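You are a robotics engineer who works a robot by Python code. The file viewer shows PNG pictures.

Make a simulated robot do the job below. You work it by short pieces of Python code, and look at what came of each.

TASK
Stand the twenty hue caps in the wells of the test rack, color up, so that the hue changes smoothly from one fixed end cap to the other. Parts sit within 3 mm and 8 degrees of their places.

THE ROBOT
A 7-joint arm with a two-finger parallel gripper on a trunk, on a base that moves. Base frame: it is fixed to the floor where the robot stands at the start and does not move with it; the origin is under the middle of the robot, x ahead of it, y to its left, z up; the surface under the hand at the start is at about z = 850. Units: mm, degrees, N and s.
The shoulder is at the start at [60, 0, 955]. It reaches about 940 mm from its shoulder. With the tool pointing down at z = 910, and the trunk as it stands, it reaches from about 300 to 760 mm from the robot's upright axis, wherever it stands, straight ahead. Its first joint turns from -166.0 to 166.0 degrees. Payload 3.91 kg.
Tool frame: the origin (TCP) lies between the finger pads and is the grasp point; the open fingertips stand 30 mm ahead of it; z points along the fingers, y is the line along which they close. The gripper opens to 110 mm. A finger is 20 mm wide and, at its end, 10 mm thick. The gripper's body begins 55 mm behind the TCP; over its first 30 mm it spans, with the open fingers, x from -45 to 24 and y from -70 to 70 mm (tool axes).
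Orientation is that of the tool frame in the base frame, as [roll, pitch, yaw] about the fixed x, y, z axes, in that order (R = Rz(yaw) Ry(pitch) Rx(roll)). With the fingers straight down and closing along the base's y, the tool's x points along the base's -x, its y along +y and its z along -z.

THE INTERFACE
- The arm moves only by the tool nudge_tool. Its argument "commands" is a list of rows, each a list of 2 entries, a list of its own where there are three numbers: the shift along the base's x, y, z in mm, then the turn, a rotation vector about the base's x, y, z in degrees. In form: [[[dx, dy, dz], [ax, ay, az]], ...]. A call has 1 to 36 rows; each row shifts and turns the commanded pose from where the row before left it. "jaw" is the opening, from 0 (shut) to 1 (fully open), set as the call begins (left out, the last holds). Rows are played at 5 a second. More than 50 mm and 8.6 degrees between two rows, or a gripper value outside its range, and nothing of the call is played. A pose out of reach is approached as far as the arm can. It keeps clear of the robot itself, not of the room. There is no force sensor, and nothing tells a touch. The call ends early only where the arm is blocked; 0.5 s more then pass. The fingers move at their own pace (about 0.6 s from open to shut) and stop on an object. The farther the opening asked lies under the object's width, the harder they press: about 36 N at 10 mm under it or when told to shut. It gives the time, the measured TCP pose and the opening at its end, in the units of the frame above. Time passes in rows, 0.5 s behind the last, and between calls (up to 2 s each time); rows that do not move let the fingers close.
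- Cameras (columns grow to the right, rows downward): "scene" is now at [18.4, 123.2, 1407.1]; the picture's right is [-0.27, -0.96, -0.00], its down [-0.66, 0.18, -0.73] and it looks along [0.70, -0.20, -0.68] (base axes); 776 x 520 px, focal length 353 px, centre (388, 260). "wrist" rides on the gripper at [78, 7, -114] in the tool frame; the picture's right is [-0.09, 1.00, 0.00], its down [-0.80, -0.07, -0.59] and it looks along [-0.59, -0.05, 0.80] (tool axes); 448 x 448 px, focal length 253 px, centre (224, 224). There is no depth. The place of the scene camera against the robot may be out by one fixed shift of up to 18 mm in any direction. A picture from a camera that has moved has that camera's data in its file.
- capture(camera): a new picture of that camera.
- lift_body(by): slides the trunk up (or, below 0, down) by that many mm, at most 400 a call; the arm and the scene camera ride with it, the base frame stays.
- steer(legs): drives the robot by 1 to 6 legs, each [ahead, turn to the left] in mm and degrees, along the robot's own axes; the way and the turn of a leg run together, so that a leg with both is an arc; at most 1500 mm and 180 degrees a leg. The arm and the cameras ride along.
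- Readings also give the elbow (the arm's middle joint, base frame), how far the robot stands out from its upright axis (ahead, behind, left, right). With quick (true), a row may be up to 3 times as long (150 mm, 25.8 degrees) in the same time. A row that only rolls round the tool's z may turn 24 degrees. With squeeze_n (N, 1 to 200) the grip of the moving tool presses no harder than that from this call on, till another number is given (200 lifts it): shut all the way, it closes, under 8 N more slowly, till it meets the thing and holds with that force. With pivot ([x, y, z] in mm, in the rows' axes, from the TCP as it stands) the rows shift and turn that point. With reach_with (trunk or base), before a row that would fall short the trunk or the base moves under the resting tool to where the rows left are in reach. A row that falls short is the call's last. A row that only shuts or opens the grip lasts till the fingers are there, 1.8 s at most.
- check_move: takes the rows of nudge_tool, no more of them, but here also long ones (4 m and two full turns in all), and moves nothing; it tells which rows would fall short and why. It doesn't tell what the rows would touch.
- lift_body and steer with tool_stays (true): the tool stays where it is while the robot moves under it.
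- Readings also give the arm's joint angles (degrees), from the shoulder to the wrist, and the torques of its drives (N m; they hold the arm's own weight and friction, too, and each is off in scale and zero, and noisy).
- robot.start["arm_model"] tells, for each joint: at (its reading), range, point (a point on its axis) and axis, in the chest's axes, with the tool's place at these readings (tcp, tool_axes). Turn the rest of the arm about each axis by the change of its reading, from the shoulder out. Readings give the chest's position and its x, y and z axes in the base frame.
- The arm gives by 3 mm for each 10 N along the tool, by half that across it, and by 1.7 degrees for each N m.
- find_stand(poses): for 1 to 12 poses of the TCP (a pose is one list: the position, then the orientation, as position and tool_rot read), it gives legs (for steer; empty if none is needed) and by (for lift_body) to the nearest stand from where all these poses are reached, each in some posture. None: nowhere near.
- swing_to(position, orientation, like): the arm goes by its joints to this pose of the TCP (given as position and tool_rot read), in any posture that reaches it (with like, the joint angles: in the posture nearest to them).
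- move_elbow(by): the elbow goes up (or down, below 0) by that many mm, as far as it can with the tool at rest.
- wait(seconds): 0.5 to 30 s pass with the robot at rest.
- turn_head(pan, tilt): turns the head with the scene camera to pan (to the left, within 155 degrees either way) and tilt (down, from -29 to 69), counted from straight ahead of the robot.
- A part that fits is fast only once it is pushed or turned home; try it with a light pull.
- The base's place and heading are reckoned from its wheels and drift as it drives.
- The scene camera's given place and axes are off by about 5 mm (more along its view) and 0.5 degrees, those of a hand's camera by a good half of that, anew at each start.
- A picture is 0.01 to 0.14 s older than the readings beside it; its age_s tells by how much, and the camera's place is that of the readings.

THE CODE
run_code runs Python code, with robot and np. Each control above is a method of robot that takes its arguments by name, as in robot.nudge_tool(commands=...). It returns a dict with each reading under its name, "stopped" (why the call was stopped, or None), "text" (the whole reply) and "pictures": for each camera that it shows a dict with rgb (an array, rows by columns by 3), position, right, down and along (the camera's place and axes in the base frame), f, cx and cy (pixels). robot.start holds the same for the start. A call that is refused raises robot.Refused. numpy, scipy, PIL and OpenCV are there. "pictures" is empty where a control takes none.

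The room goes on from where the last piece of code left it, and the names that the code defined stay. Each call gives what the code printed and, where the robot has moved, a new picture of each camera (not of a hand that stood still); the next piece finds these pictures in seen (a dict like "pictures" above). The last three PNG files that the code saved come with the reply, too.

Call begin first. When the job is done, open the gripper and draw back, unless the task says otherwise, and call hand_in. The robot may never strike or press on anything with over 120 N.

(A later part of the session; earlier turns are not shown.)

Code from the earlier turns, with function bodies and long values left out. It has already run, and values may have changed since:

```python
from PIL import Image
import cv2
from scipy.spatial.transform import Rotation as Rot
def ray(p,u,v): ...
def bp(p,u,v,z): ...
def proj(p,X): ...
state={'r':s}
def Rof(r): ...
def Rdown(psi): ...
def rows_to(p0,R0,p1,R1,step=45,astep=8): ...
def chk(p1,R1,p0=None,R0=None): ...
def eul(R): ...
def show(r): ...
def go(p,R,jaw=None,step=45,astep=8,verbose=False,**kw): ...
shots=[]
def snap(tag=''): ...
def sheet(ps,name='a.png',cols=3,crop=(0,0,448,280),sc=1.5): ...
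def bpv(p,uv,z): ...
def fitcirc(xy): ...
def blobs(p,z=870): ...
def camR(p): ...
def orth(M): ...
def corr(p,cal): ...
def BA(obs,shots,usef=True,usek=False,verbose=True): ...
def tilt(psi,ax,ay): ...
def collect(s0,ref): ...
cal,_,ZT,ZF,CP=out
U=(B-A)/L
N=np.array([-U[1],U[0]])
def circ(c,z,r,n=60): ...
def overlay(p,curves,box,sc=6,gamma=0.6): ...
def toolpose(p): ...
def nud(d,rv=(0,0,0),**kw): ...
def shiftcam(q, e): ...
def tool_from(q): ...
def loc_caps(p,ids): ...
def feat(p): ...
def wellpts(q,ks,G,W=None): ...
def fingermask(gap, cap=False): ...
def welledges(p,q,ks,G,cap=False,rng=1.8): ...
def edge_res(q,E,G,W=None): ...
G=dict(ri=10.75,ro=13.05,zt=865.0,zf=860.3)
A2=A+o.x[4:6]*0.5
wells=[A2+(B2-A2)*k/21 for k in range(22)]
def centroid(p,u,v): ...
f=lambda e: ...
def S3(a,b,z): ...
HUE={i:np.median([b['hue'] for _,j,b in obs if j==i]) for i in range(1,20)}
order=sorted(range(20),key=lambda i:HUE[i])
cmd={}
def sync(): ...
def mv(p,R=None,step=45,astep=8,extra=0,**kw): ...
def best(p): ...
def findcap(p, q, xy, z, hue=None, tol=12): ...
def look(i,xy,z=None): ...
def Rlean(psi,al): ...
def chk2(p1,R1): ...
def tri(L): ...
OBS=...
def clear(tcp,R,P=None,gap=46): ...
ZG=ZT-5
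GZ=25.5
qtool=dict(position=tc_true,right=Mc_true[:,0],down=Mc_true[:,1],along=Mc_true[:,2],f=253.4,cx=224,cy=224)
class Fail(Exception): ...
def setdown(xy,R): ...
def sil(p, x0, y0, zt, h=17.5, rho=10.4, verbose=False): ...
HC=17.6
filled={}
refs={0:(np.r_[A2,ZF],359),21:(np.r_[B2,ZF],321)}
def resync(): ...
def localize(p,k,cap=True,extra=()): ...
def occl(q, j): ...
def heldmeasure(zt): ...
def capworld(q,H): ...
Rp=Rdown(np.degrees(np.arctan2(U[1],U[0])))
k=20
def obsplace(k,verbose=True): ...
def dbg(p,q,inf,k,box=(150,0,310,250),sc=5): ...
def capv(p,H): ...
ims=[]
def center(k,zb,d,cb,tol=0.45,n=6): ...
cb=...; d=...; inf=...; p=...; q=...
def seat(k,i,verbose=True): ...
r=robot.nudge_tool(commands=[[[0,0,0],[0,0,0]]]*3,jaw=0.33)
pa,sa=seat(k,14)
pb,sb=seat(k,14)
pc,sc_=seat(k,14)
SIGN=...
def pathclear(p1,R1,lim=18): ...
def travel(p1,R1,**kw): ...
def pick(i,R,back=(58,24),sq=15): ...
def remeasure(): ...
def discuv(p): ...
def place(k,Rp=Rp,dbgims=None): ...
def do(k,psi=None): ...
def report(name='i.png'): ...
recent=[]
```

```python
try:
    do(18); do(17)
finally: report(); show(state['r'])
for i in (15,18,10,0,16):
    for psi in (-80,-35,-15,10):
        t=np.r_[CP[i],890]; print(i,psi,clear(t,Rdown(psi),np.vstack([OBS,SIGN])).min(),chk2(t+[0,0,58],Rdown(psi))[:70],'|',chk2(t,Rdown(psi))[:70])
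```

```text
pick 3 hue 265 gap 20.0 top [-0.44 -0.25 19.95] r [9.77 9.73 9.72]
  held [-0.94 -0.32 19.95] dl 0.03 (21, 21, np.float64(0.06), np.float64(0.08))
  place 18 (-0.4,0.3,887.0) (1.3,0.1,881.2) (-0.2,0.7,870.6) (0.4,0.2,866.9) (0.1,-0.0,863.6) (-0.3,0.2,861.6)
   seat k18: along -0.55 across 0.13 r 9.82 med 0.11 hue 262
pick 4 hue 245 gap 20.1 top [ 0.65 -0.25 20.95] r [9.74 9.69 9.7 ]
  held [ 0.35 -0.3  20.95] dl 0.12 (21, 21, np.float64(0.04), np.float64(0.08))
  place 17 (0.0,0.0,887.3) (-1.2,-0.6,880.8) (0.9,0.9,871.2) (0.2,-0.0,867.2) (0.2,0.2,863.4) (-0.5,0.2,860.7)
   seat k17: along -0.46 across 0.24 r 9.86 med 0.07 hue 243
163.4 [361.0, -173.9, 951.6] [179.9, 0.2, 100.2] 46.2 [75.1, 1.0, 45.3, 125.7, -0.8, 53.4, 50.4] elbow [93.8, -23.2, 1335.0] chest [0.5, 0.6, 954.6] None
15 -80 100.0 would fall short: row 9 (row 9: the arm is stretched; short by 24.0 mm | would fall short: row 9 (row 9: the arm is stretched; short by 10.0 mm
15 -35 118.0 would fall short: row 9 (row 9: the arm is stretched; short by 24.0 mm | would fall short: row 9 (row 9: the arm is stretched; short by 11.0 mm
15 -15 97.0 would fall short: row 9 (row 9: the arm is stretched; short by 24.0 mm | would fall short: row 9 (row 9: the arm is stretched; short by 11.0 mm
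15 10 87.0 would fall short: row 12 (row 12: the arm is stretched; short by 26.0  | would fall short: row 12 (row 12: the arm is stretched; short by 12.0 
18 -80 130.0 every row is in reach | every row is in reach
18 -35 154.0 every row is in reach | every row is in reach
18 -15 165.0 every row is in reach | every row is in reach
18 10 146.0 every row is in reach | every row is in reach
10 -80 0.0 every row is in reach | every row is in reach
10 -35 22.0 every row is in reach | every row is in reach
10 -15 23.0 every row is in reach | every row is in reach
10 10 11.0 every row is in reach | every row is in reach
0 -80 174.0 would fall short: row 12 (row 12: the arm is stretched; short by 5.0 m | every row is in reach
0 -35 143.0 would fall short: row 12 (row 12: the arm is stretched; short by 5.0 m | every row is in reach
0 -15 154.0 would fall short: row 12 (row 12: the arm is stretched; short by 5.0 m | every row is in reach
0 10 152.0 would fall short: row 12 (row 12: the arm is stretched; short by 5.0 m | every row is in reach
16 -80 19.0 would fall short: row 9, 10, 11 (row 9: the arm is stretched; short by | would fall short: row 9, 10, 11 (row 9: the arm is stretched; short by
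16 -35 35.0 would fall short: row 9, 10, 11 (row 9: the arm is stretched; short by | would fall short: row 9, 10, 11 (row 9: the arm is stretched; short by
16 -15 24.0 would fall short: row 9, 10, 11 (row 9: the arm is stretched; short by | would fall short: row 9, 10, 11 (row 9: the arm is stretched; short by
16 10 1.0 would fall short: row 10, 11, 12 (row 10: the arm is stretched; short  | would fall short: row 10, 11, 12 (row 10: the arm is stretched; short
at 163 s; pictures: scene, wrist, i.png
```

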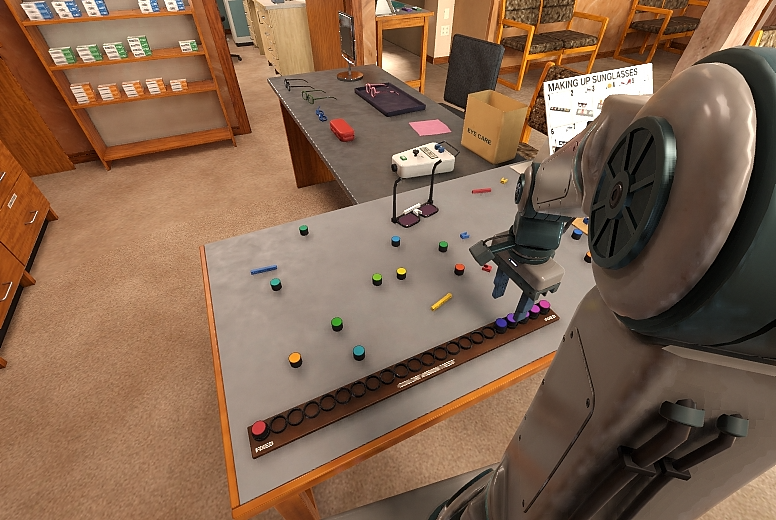

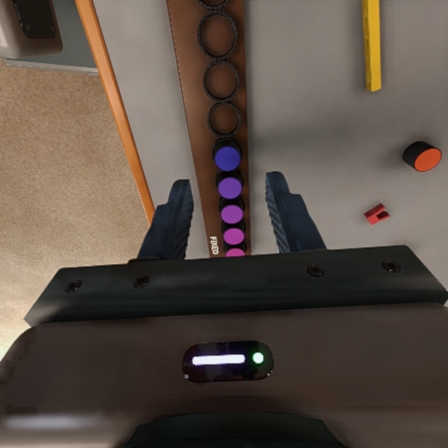

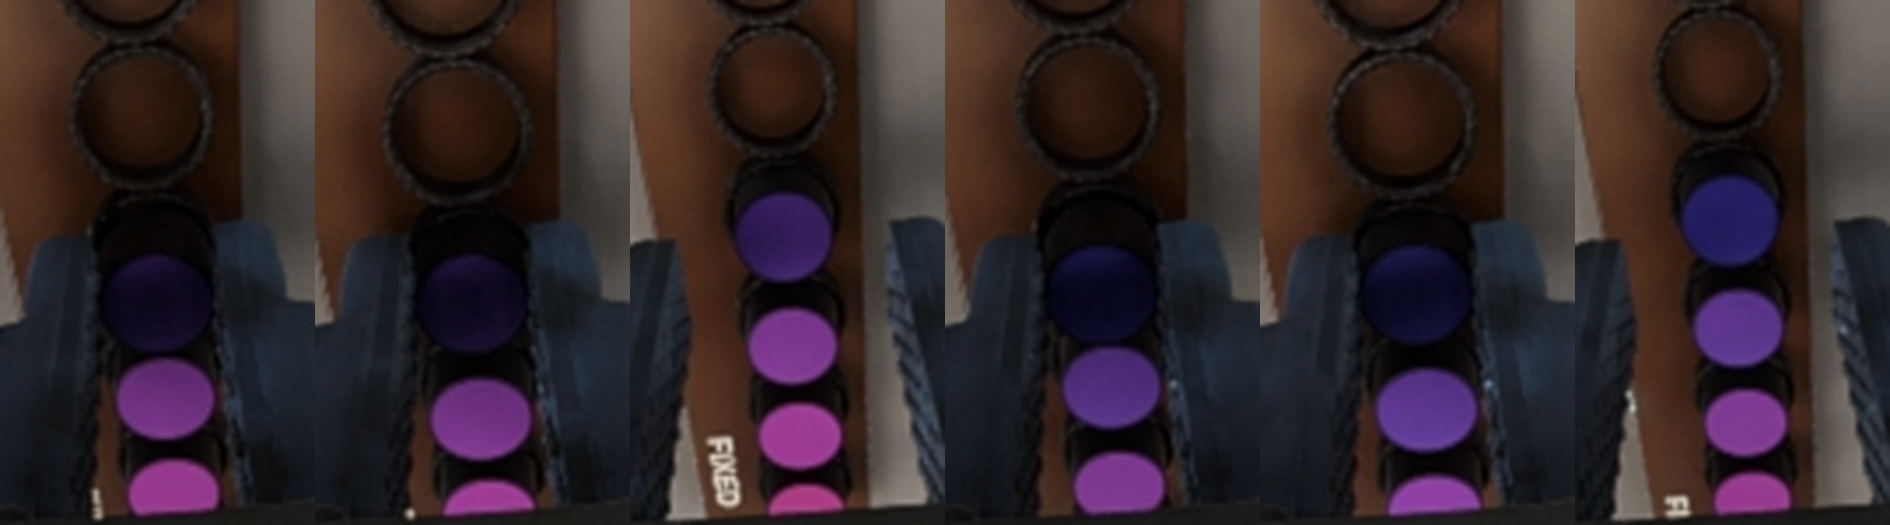

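```python
def fetch(i,psi,al,xy,via=None):
    resync(); R=Rlean(psi,al)
    if via is not None: travel(via,R)
    pick(i,R); resync()
    pathclear(np.r_[xy,ZT+50]-R.apply(state['held']['top']),R)
    setdown(xy,R); resync()
    mv(np.r_[cmd['p'][:2],max(cmd['p'][2],952)])
try:
    fetch(15,-35,20,[480,-360],via=[560,-350,965]); do(16); do(15)
finally: report(); show(state['r'])
```

```text
pick 15 hue 230 gap 19.9 top [-1.46 -0.25 20.38] r [9.93 9.82 9.77]
warn: off by [-3.4  1.1  2.9]
warn: off by [-3.2 -0.8  2.4]
warn: off by [-3.1 -0.4  3.2]
setdown dz -0.05
warn: off by [-2.6 -0.9  4.3]
now at (array([ 478.7, -360.8,  869.5]), np.float64(9.81))
pick 15 hue 230 gap 19.8 top [-0.25 -0.25 20.26] r [9.84 9.73 9.78]
  held [-0.34 -0.35 20.26] dl 0.09 (21, 21, np.float64(0.05), np.float64(0.08))
  place 16 (-1.9,0.8,889.0) (0.4,0.2,879.7) (-0.2,-0.7,871.0) (0.3,0.2,867.3) (0.0,0.2,863.9) (0.2,0.2,860.6)
   seat k16: along 0.16 across 0.26 r 9.91 med 0.10 hue 231
pick 18 hue 215 gap 19.9 top [ 1.17 -0.25 20.82] r [9.83 9.77 9.72]
  held [ 0.7  -0.28 20.82] dl 0.04 (21, 21, np.float64(0.06), np.float64(0.06))
warn: off by [ 3.3  2.2 -0.8]
  place 15 (-1.3,1.8,887.8) (0.7,0.1,880.7) (0.0,-0.0,871.8) (-0.1,1.1,867.2) (-0.2,0.7,866.8) (0.2,-0.0,867.7) (0.6,-0.1,863.4) (0.6,0.0,860.8)
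warn: off by [2.4 2.4 2.2]
   seat k15: along 0.51 across 0.34 r 9.95 med 0.13 hue 218
211.7 [350.0, -123.4, 950.8] [179.8, 0.2, 100.2] 45.9 [71.2, -5.6, 45.8, 131.0, 4.9, 52.7, 51.3] elbow [83.4, 19.0, 1335.4] chest [-0.8, -0.5, 953.9] None
at 212 s; pictures: scene, wrist, i.png
```

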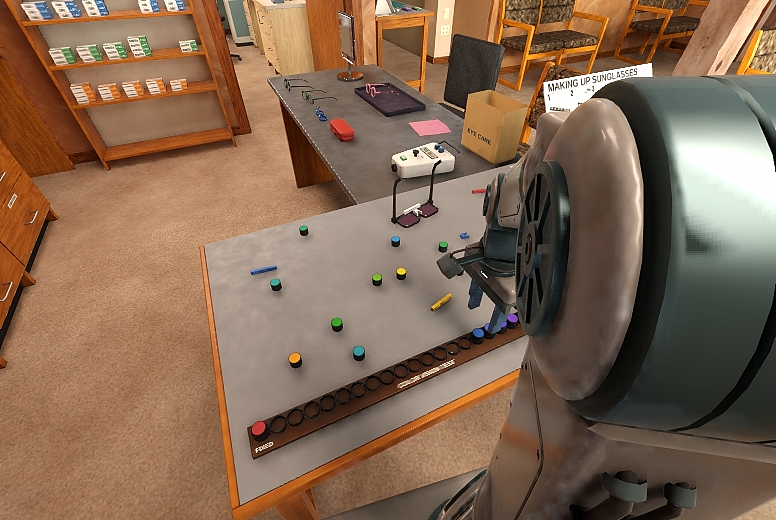

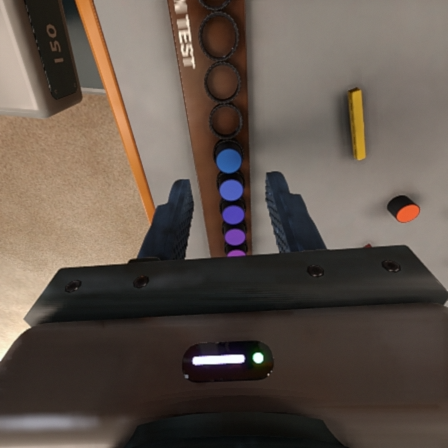

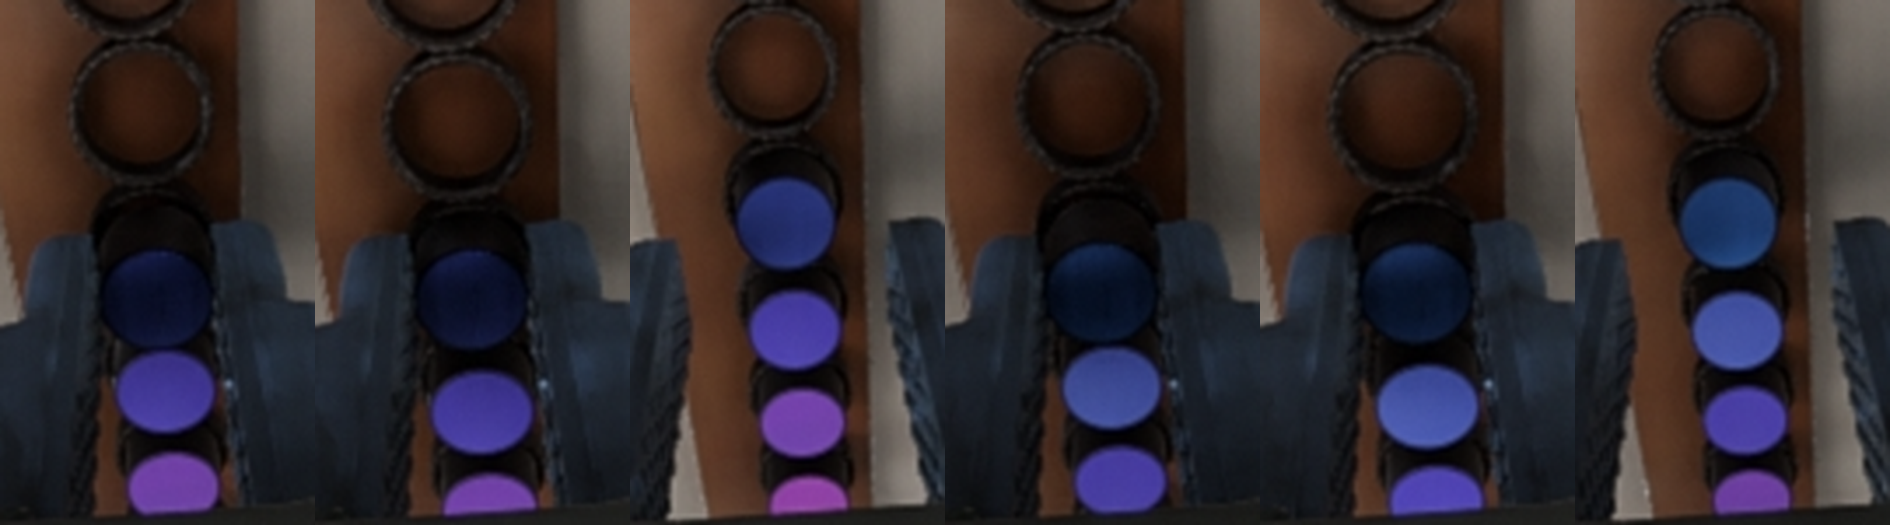

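```python
try:
    fetch(10,-15,20,[560,105],via=[540,-40,965]); do(14); do(13)
finally: report(); show(state['r'])
```

```text
pick 10 hue 201 gap 19.8 top [-2.85 -0.25 21.9 ] r [9.68 9.72 9.76]
setdown dz -0.13
now at (array([560.9, 105. , 869.5]), np.float64(9.63))
pick 10 hue 202 gap 19.8 top [-0.36 -0.25 19.93] r [9.73 9.63 9.7 ]
  held [-0.13 -0.33 19.93] dl 0.16 (21, 21, np.float64(0.06), np.float64(0.09))
warn: off by [0.3 2.5 3.5]
  place 14 (-1.0,1.8,889.8) (-0.6,0.2,880.3) (-0.6,0.2,870.4) (-0.2,-0.1,867.0) (-0.8,0.2,864.6) (-0.4,-0.1,861.7)
warn: off by [0.9 3.8 2.2]
   seat k14: along 0.16 across -0.06 r 9.87 med 0.14 hue 202
warn: off by [1.2 4.4 1.9]
pick 7 hue 185 gap 19.9 top [-0.81 -0.25 20.22] r [9.63 9.62 9.66]
  held [-0.47 -0.29 20.22] dl 0.03 (21, 21, np.float64(0.09), np.float64(0.06))
warn: off by [1.5 4.2 0.6]
warn: off by [1.5 4.4 1.3]
  place 13 (-2.8,3.5,888.4) (0.0,-1.1,880.9) (0.4,-0.1,871.9) (0.3,-0.6,867.5) (0.2,-0.2,866.4) (0.1,0.0,864.1) (-0.2,-0.3,860.9)
   seat k13: along 0.18 across -0.52 r 9.90 med 0.13 hue 187
warn: off by [0.5 3.2 3.4]
256.9 [342.1, -70.7, 951.7] [179.8, 0.2, 100.3] 45.7 [56.6, -9.8, 38.6, 134.7, 7.6, 52.9, 56.8] elbow [60.3, 43.5, 1334.6] chest [0.4, -0.5, 955.5] None
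at 257 s; pictures: scene, wrist, i.png
```

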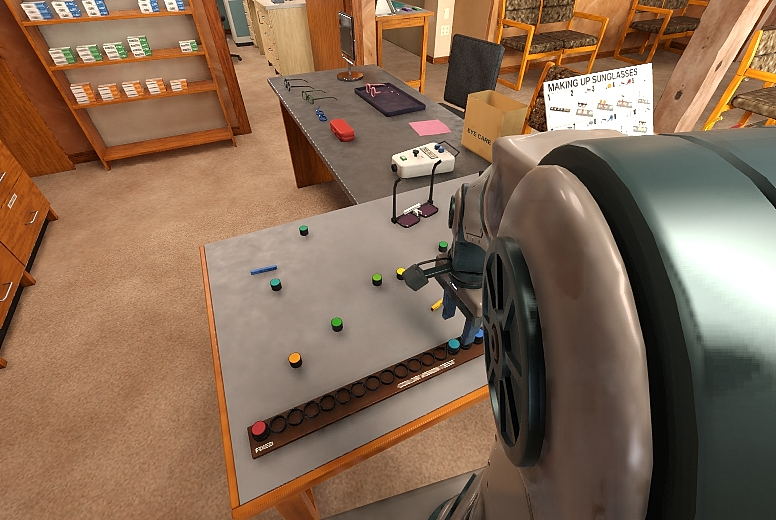

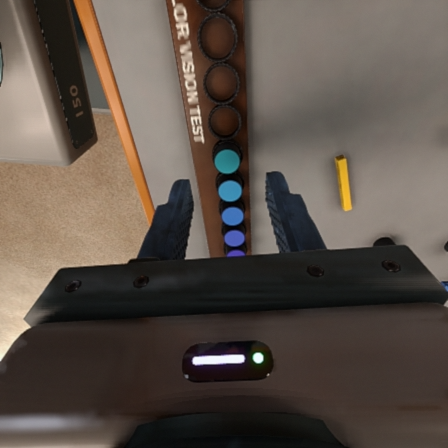

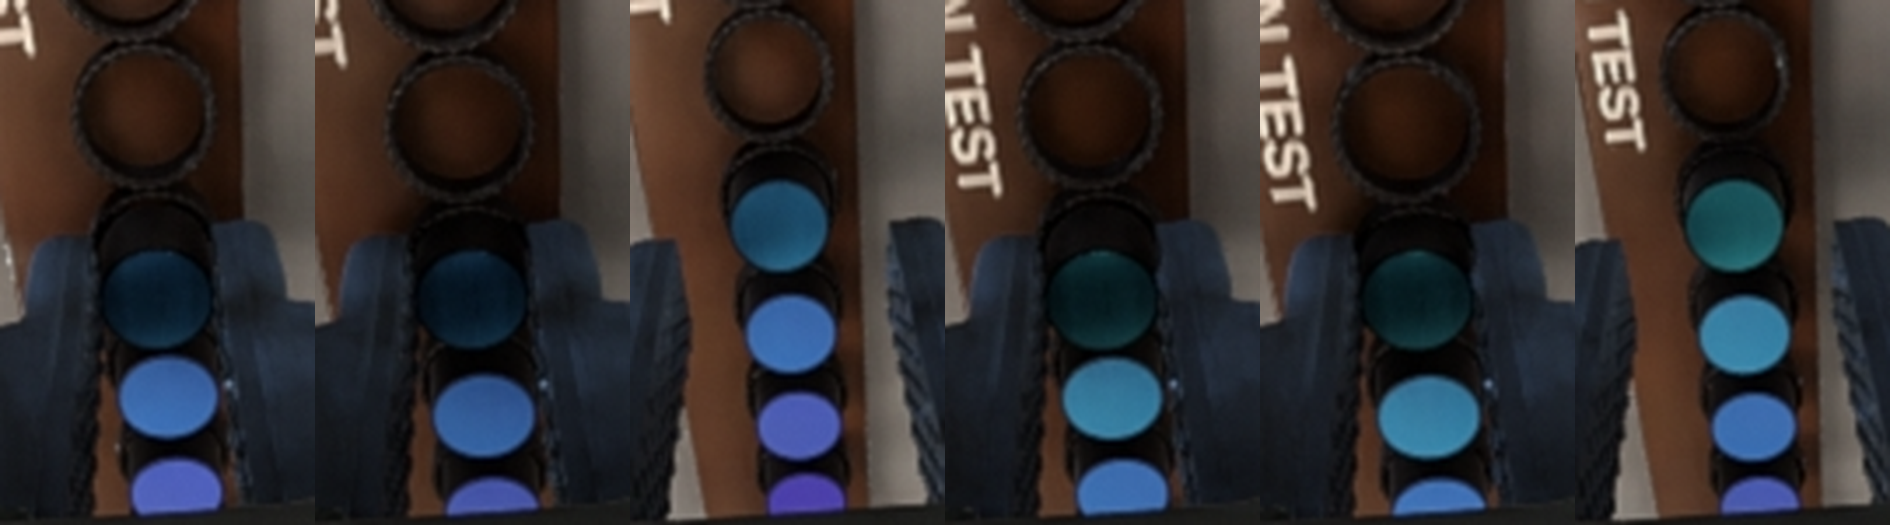

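```python
try:
    do(12); fetch(0,10,20,[560,125],via=[620,130,965]); do(11)
finally: report(); show(state['r'])
```

```text
warn: off by [-2.8 -2.  -2.9]
pick 1 hue 169 gap 20.3 top [ 0.72 -0.25 20.94] r [9.66 9.71 9.64]
  held [ 1.63 -0.36 20.94] dl 0.09 (21, 21, np.float64(0.04), np.float64(0.11))
warn: off by [-3.4  1.4  2.6]
warn: off by [-2.  -2.3  3.5]
  place 12 (0.0,-0.3,890.6) (0.2,0.1,880.7) (1.1,0.2,870.5) (0.1,0.6,867.1) (-0.1,0.3,866.5) (0.1,-0.2,864.5) (0.1,-0.2,860.4)
   seat k12: along 0.42 across -0.37 r 9.86 med 0.18 hue 169
pick 0 hue 152 gap 20.0 top [-0.27 -0.25 21.38] r [9.64 9.61 9.49]
setdown dz 0.15
now at (array([564.3, 127. , 869.5]), np.float64(9.69))
pick 0 hue 152 gap 19.8 top [ 1.1  -0.25 18.76] r [9.7  9.72 9.62]
  held [ 0.57 -0.3  18.76] dl 0.04 (21, 21, np.float64(0.05), np.float64(0.04))
  place 11 (0.6,2.1,889.0) (-0.4,-0.1,879.7) (-0.4,-0.5,871.7) (-0.6,-0.3,866.6) (-0.4,-0.4,866.8) (0.0,0.4,867.7) (-0.0,0.4,864.0) (-0.0,0.4,861.0)
   seat k11: along 0.30 across 0.43 r 9.87 med 0.19 hue 150
307.6 [333.4, -19.4, 947.2] [179.9, -0.1, 100.3] 45.9 [41.8, -11.9, 33.3, 137.2, 8.4, 53.0, 65.5] elbow [37.8, 47.5, 1333.4] chest [-0.7, -0.6, 955.0] None
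at 308 s; pictures: scene, wrist, i.png
```

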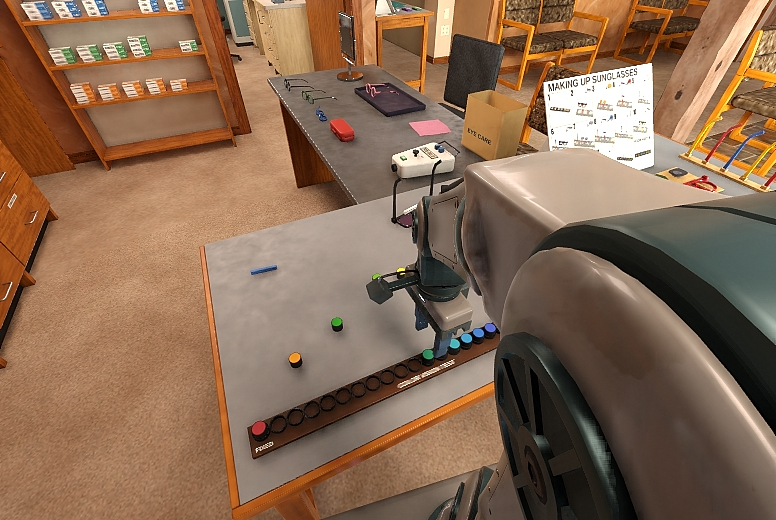

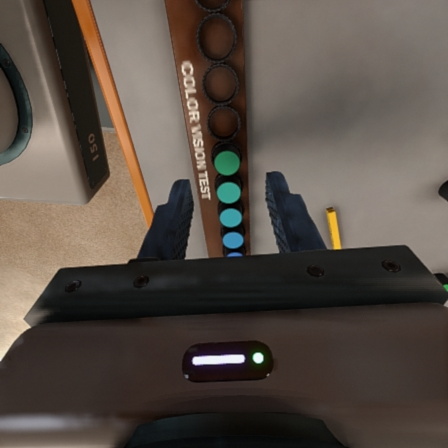

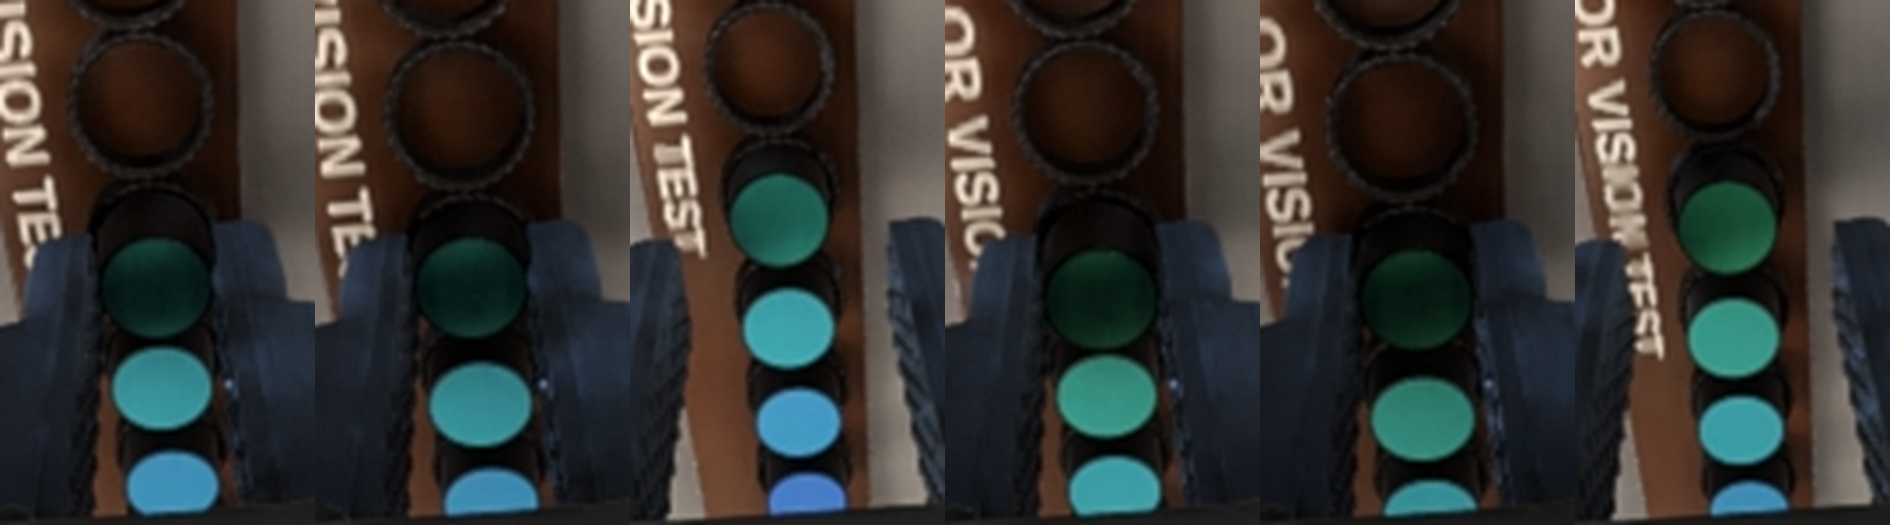

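```python
try:
    do(10); do(9); do(8)
finally: report(); show(state['r'])
```

```text
pick 11 hue 130 gap 19.6 top [-0.15 -0.25 21.23] r [9.68 9.65 9.68]
  held [-0.13 -0.19 21.23] dl 0.11 (21, 21, np.float64(0.06), np.float64(0.06))
  place 10 (-0.4,1.0,887.1) (0.9,0.5,879.8) (0.6,1.1,872.1) (-0.3,-0.1,867.6) (-0.6,0.2,864.2) (0.1,-0.5,860.6)
   seat k10: along 0.40 across -0.30 r 9.83 med 0.18 hue 130
pick 5 hue 111 gap 20.2 top [-1.05 -0.25 20.59] r [9.77 9.71 9.69]
  held [-0.54 -0.32 20.59] dl 0.0 (21, 21, np.float64(0.07), np.float64(0.08))
  place 9 (0.9,3.2,889.2) (0.2,0.0,880.5) (-0.5,-0.4,870.3) (-0.5,0.1,867.5) (0.6,-0.2,866.5) (0.7,-0.3,866.6) (-0.3,0.3,866.7) (-0.2,0.4,864.6) (-0.4,0.3,860.5)
   seat k9: along 0.21 across 0.24 r 9.91 med 0.09 hue 112
pick 8 hue 86 gap 19.8 top [ 0.39 -0.25 18.59] r [9.87 9.94 9.87]
  held [ 0.3  -0.32 18.59] dl -0.15 (21, 20, np.float64(0.06), np.float64(0.38))
346.6 [540.8, 17.9, 941.2] [179.7, 0.2, 100.4] 19.8 [30.4, 24.3, 41.8, 102.4, -18.6, 60.0, 98.0] elbow [231.0, -70.7, 1287.9] chest [0.3, -0.4, 954.6] None
Traceback (most recent call last):
  File "code33", line 3, in <module>
    do(10); do(9); do(8)
                   ~~^^^
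  File "code28", line 79, in do
    resync(); pick(i,R); remeasure(); place(k)
                         ~~~~~~~~~^^
  File "code28", line 42, in remeasure
    if min(info[:2])<14 or max(info[2:])>0.2 or abs(dl)>0.5 or abs(top[0]-H['top'][0])>1.3: raise Fail('held cap outline odd')
                                                                                            ^^^^^^^^^^^^^^^^^^^^^^^^^^^^^^^^^^
Fail: held cap outline odd
at 347 s; pictures: scene, wrist, i.png
```

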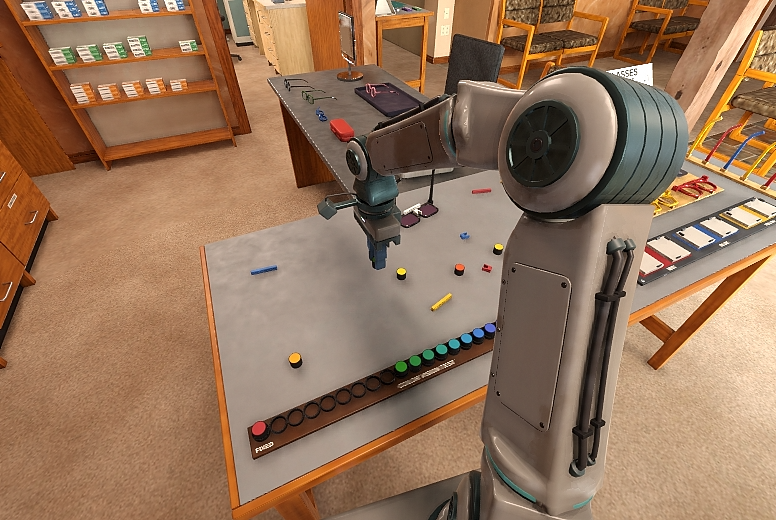

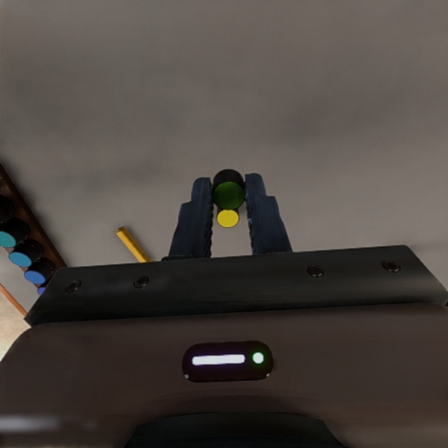

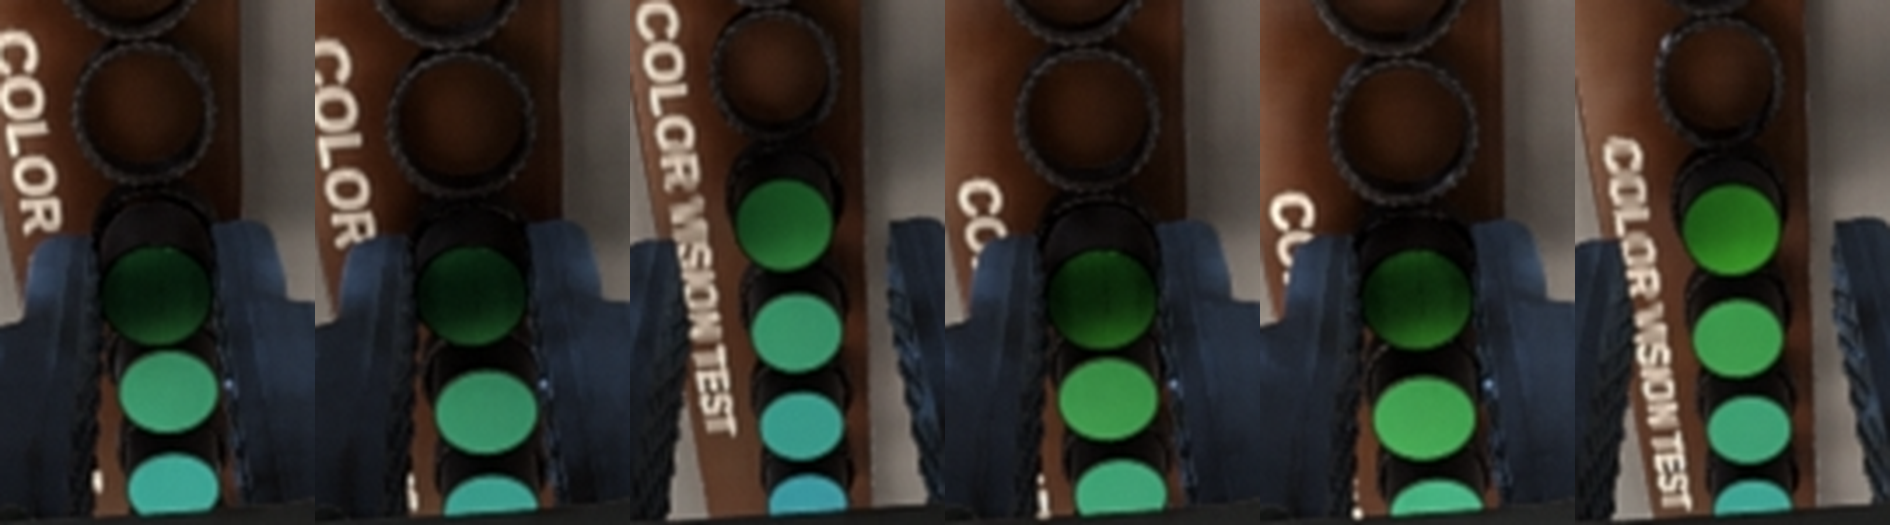

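```python
def do(k,psi=None):
    i=order[k-1]; R=Rp if psi is None else Rdown(psi)
    resync(); pick(i,R)
    try: remeasure()
    except Fail:
        travel(cmd['p']+[-40,0,0],R,extra=1); remeasure()
    place(k)
try:
    travel(cmd['p']+[-40,0,0],Rp,extra=1); remeasure(); place(8); do(7); do(6)
finally: report(); show(state['r'])
```

```text
held [ 0.46 -0.26 18.59] dl 0.15 (21, 21, np.float64(0.06), np.float64(0.07))
  place 8 (0.7,1.2,889.2) (0.6,-0.3,880.0) (-0.1,0.6,870.0) (-0.3,-0.1,868.0) (-0.3,0.6,864.4) (-0.5,0.1,860.6)
   seat k8: along 0.36 across 0.14 r 10.01 med 0.08 hue 89
pick 17 hue 67 gap 19.8 top [ 0.16 -0.25 20.77] r [9.9  9.89 9.82]
  held [ 0.1  -0.34 20.77] dl -0.15 (21, 21, np.float64(0.05), np.float64(0.06))
warn: off by [0.9 3.8 5.5]
warn: off by [0.4 2.4 5.1]
warn: off by [0.7 2.2 3.7]
['(-1.7,4.0,892.8)', '(0.3,-1.2,879.4)'] 107 0 0.390458761474207 [ 1.4787271  -0.40285106  0.5282861  -0.01410055 -0.03381836  0.03593248]
368.6 [313.4, 81.2, 917.3] [179.7, 0.1, 100.3] 19.8 [36.7, -12.3, 49.4, 141.5, 12.5, 47.0, 83.2] elbow [30.9, 58.0, 1332.5] chest [-0.5, -0.2, 956.1] None
Traceback (most recent call last):
  File "code34", line 10, in <module>
    travel(cmd['p']+[-40,0,0],Rp,extra=1); remeasure(); place(8); do(7); do(6)
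                                                                  ~~^^^
  File "code34", line 8, in do
    place(k)
    ~~~~~^^^
  File "code28", line 58, in place
    mv(cmd['p']+np.r_[-d,880-cb[2]],extra=1); p,q,inf,cb,d=ob()
                                                           ~~^^
  File "code28", line 55, in ob
    if (inf['n']<40 and inf['no']==0) or inf['med']>0.35 or np.abs(inf['e'][:3]).max()>3: print(log,inf['n'],inf['no'],inf['med'],inf['e']); raise Fail('localisation poor')
                                                                                                                                             ^^^^^^^^^^^^^^^^^^^^^^^^^^^^^^^
Fail: localisation poor
at 369 s; pictures: scene, wrist, i.png
```

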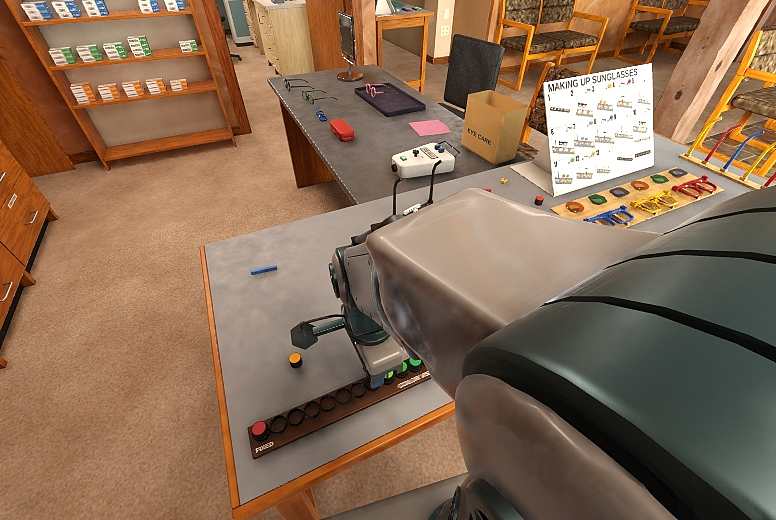

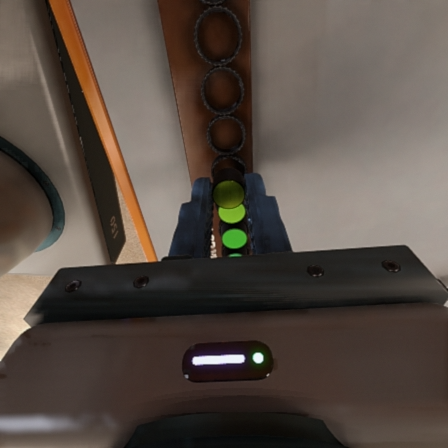

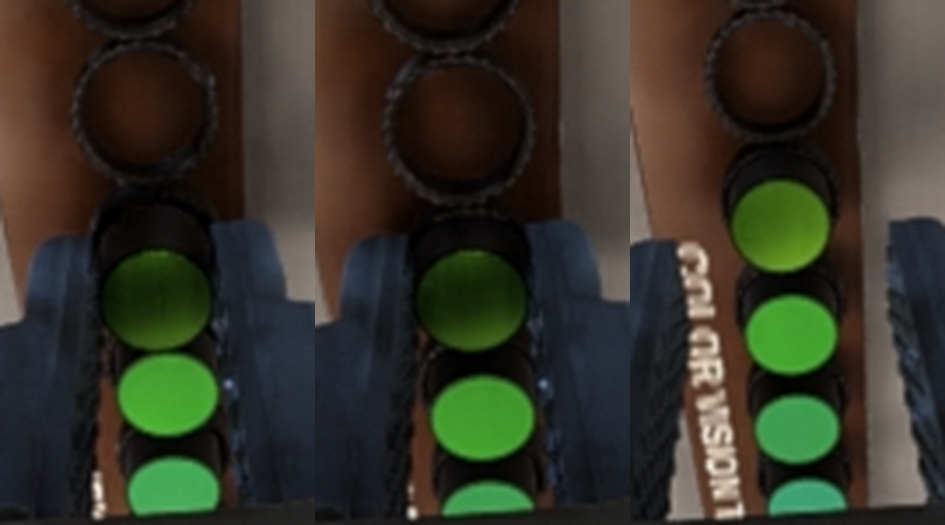

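```python
k=7
p,q,inf,cb,d=obsplace(k)
im=dbg(p,q,inf,k,box=(180,0,270,260),sc=5)
a=p['rgb'][0:260,180:270].astype(np.float32)
def g2(x,lo,hi): return cv2.cvtColor(cv2.resize(np.clip((x-lo)/(hi-lo)*255,0,255).astype(np.uint8),None,fx=5,fy=5,interpolation=cv2.INTER_CUBIC),cv2.COLOR_GRAY2RGB)
Image.fromarray(np.hstack([im,g2(a[...,0]-a[...,2],-10,50),g2(a[...,2],0,80),g2(a[...,0]-0.5*a[...,2],0,70)])).save('i.png')
```

```text
k7 along 0.20 across -1.12 zb 879.73 | e [ 1.62 -0.3   0.87 -0.01 -0.03  0.01] 116 0 0.42
at 369 s; pictures: i.png
```

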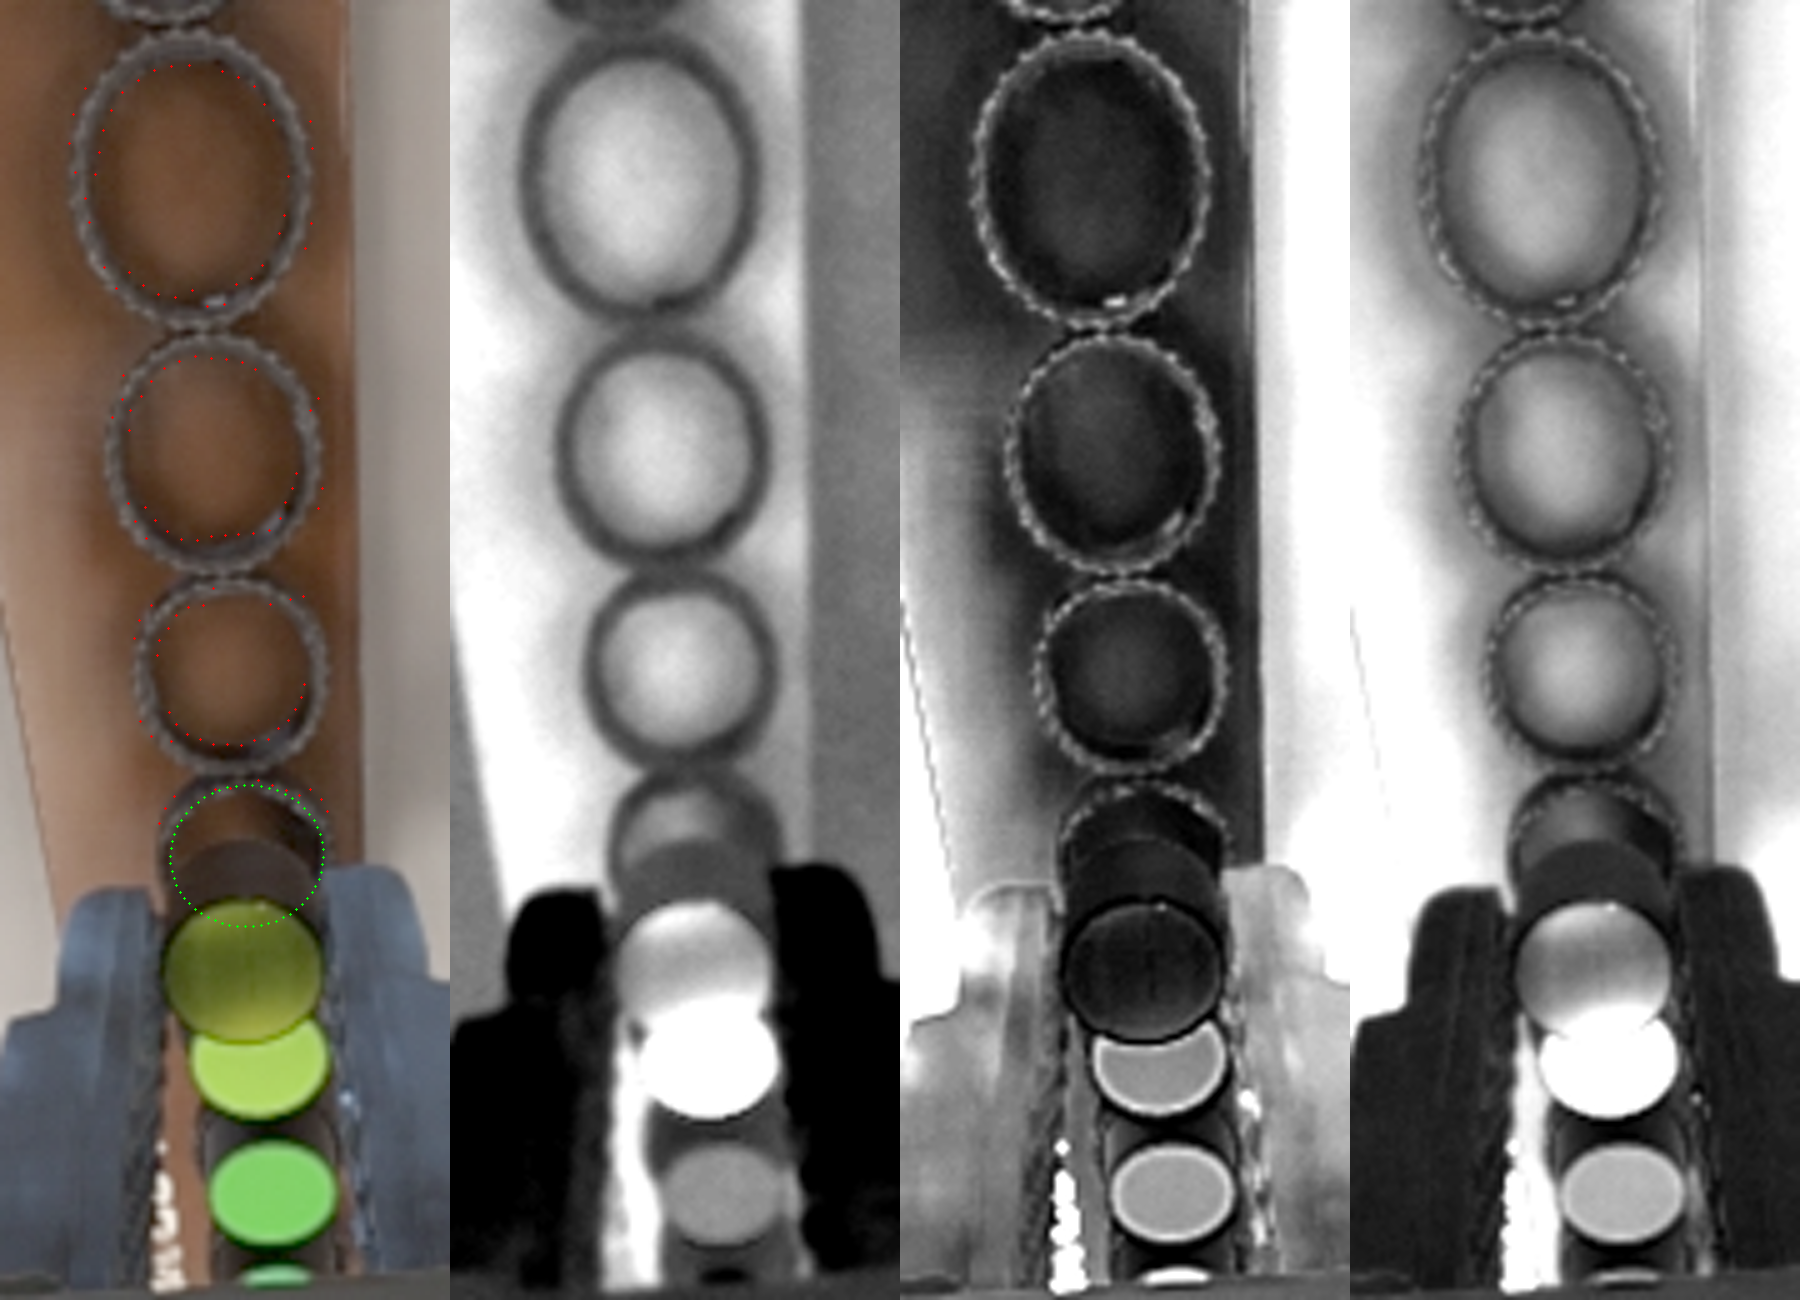

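```python
feat_old=feat
def feat_new(p):
    a=p['rgb'].astype(np.float32); return 1.5*(a[...,0]-a[...,2])
G_old=dict(G)
test=[]
for p_ in shots:
    if abs(p_['gap']-20)<1 and p_['tcp'][2]<925:
        kk=(p_['tcp'][:2]-A2)@U/25.97
        if abs((p_['tcp'][:2]-A2)@N)<4 and abs(kk-round(kk))<0.2: test.append((int(round(kk)),p_))
test=test[::5]+[(7,p)]
sv=dict(filled); rows=[]
for kk,p_ in test:
    filled.clear(); filled.update({j:0 for j in range(kk+1,21)})
    feat=feat_old; qa,ia=localize(p_,kk); feat=feat_new; qb,ib=localize(p_,kk)
    ta,_=tool_from(qa); tb,_=tool_from(qb); dd=tb-ta
    res=edge_res(qb,ib['E'],G); ty=np.array([e[2] for e in ib['E']])
    print(kk,'diff',np.round([dd[:2]@U,dd[:2]@N,dd[2]],2),ia['n'],ib['n'],round(ia['med'],2),round(ib['med'],2),[round(float(np.median(res[ty==t_])),2) for t_ in range(4)],ib['e'][:3].round(1))
filled.clear(); filled.update(sv)
```

```text
20 diff [-0.08  0.15  0.01] 139 142 0.2 0.1 [-0.09, -0.03, -0.04, -0.05] [1.2 0.8 0.1]
20 diff [-0.05  0.15  0.  ] 131 136 0.17 0.12 [-0.15, -0.06, -0.0, -0.0] [0.8 0.9 0.7]
19 diff [-0.04  0.22 -0.04] 136 139 0.2 0.13 [-0.13, -0.01, 0.01, -0.05] [ 0.8 -0.4  0.1]
18 diff [-0.15  0.11  0.29] 133 138 0.15 0.13 [-0.12, -0.03, 0.03, -0.02] [1.1 0.5 0.6]
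17 diff [ 0.02  0.08 -0.07] 128 138 0.15 0.13 [-0.14, -0.02, 0.03, -0.05] [ 1.3 -0.3  0.4]
16 diff [-0.08  0.13  0.12] 135 138 0.18 0.13 [-0.13, -0.04, -0.06, -0.09] [ 1.2 -0.   0.4]
15 diff [ 0.02  0.01 -0.1 ] 131 142 0.13 0.13 [-0.13, 0.01, -0.09, -0.08] [0.3 0.8 0.2]
14 diff [ 0.08  0.09 -0.32] 137 144 0.21 0.13 [-0.11, -0.05, -0.06, -0.06] [ 1.  -0.5  0.3]
13 diff [-0.09  0.15 -0.15] 142 151 0.21 0.15 [-0.16, -0.08, -0.07, -0.02] [0.5 0.5 0.5]
13 diff [ 0.08 -0.02 -0.47] 118 133 0.18 0.12 [-0.12, -0.11, 0.0, -0.01] [1.1 0.1 0.3]
12 diff [ 0.02  0.06 -0.48] 124 135 0.21 0.13 [-0.16, -0.02, -0.0, 0.02] [ 0.2 -0.4 -0.2]
11 diff [ 0.06  0.04 -0.4 ] 115 138 0.2 0.14 [-0.15, -0.1, 0.04, 0.07] [ 1.3 -0.1  0.2]
10 diff [-0.03  0.18 -0.22] 119 146 0.21 0.16 [-0.17, -0.04, -0.1, 0.02] [1.1 0.  0.7]
9 diff [ 0.13 -0.05 -1.01] 121 142 0.24 0.13 [-0.13, -0.1, -0.01, 0.08] [0.6 0.1 1.1]
9 diff [-0.13  0.12 -0.17] 110 136 0.23 0.13 [-0.13, -0.06, -0.06, -0.0] [1.3 0.5 0.8]
8 diff [ 0.11 -0.06 -1.15] 117 135 0.28 0.16 [-0.19, -0.13, 0.05, 0.1] [ 0.2 -0.3  0.6]
7 diff [-0.01  0.32 -0.69] 116 153 0.42 0.18 [-0.21, -0.16, -0.03, 0.03] [ 2.  -0.2  0.2]
at 369 s; pictures: none, as the robot has not moved
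```

```python
feat=feat_new; G['ri']=10.68
try:
    place(7); do(6); do(5)
finally: report(); show(state['r'])
```

```text
place 7 (2.2,1.3,887.2) (-0.0,1.0,880.0) (-0.2,-1.0,871.1) (0.4,0.3,867.4) (0.2,0.2,867.6) (-0.2,-0.5,864.8) (0.3,0.5,859.3)
   seat k7: along -0.11 across 0.54 r 9.95 med 0.06 hue 66
pick 9 hue 52 gap 20.2 top [ 1.36 -0.25 20.07] r [ 9.93 10.09  9.92]
  held [ 0.42 -0.24 20.07] dl -0.04 (21, 21, np.float64(0.07), np.float64(0.04))
  place 6 (-0.5,0.3,888.5) (0.2,0.3,881.1) (-0.4,-0.3,870.6) (-0.1,0.4,868.4) (-0.2,0.4,862.0) (-0.5,0.4,860.4)
   seat k6: along 0.29 across 0.33 r 9.99 med 0.06 hue 53
pick 13 hue 44 gap 19.8 top [-0.   -0.25 21.27] r [9.92 9.84 9.85]
  held [-0.63 -0.32 21.27] dl -0.04 (21, 21, np.float64(0.05), np.float64(0.07))
  place 5 (1.3,1.9,888.8) (0.8,0.3,880.4) (-0.2,0.1,870.7) (-0.2,0.4,866.9) (-0.2,0.5,864.3) (-0.4,0.5,860.6)
   seat k5: along -0.23 across 0.18 r 9.97 med 0.05 hue 44
410.8 [305.0, 134.8, 949.4] [179.7, 0.3, 100.3] 46.1 [32.1, -16.3, 52.8, 136.3, 15.6, 54.5, 90.1] elbow [3.6, 70.2, 1325.8] chest [-0.8, 0.3, 955.0] None
at 411 s; pictures: scene, wrist, i.png
```

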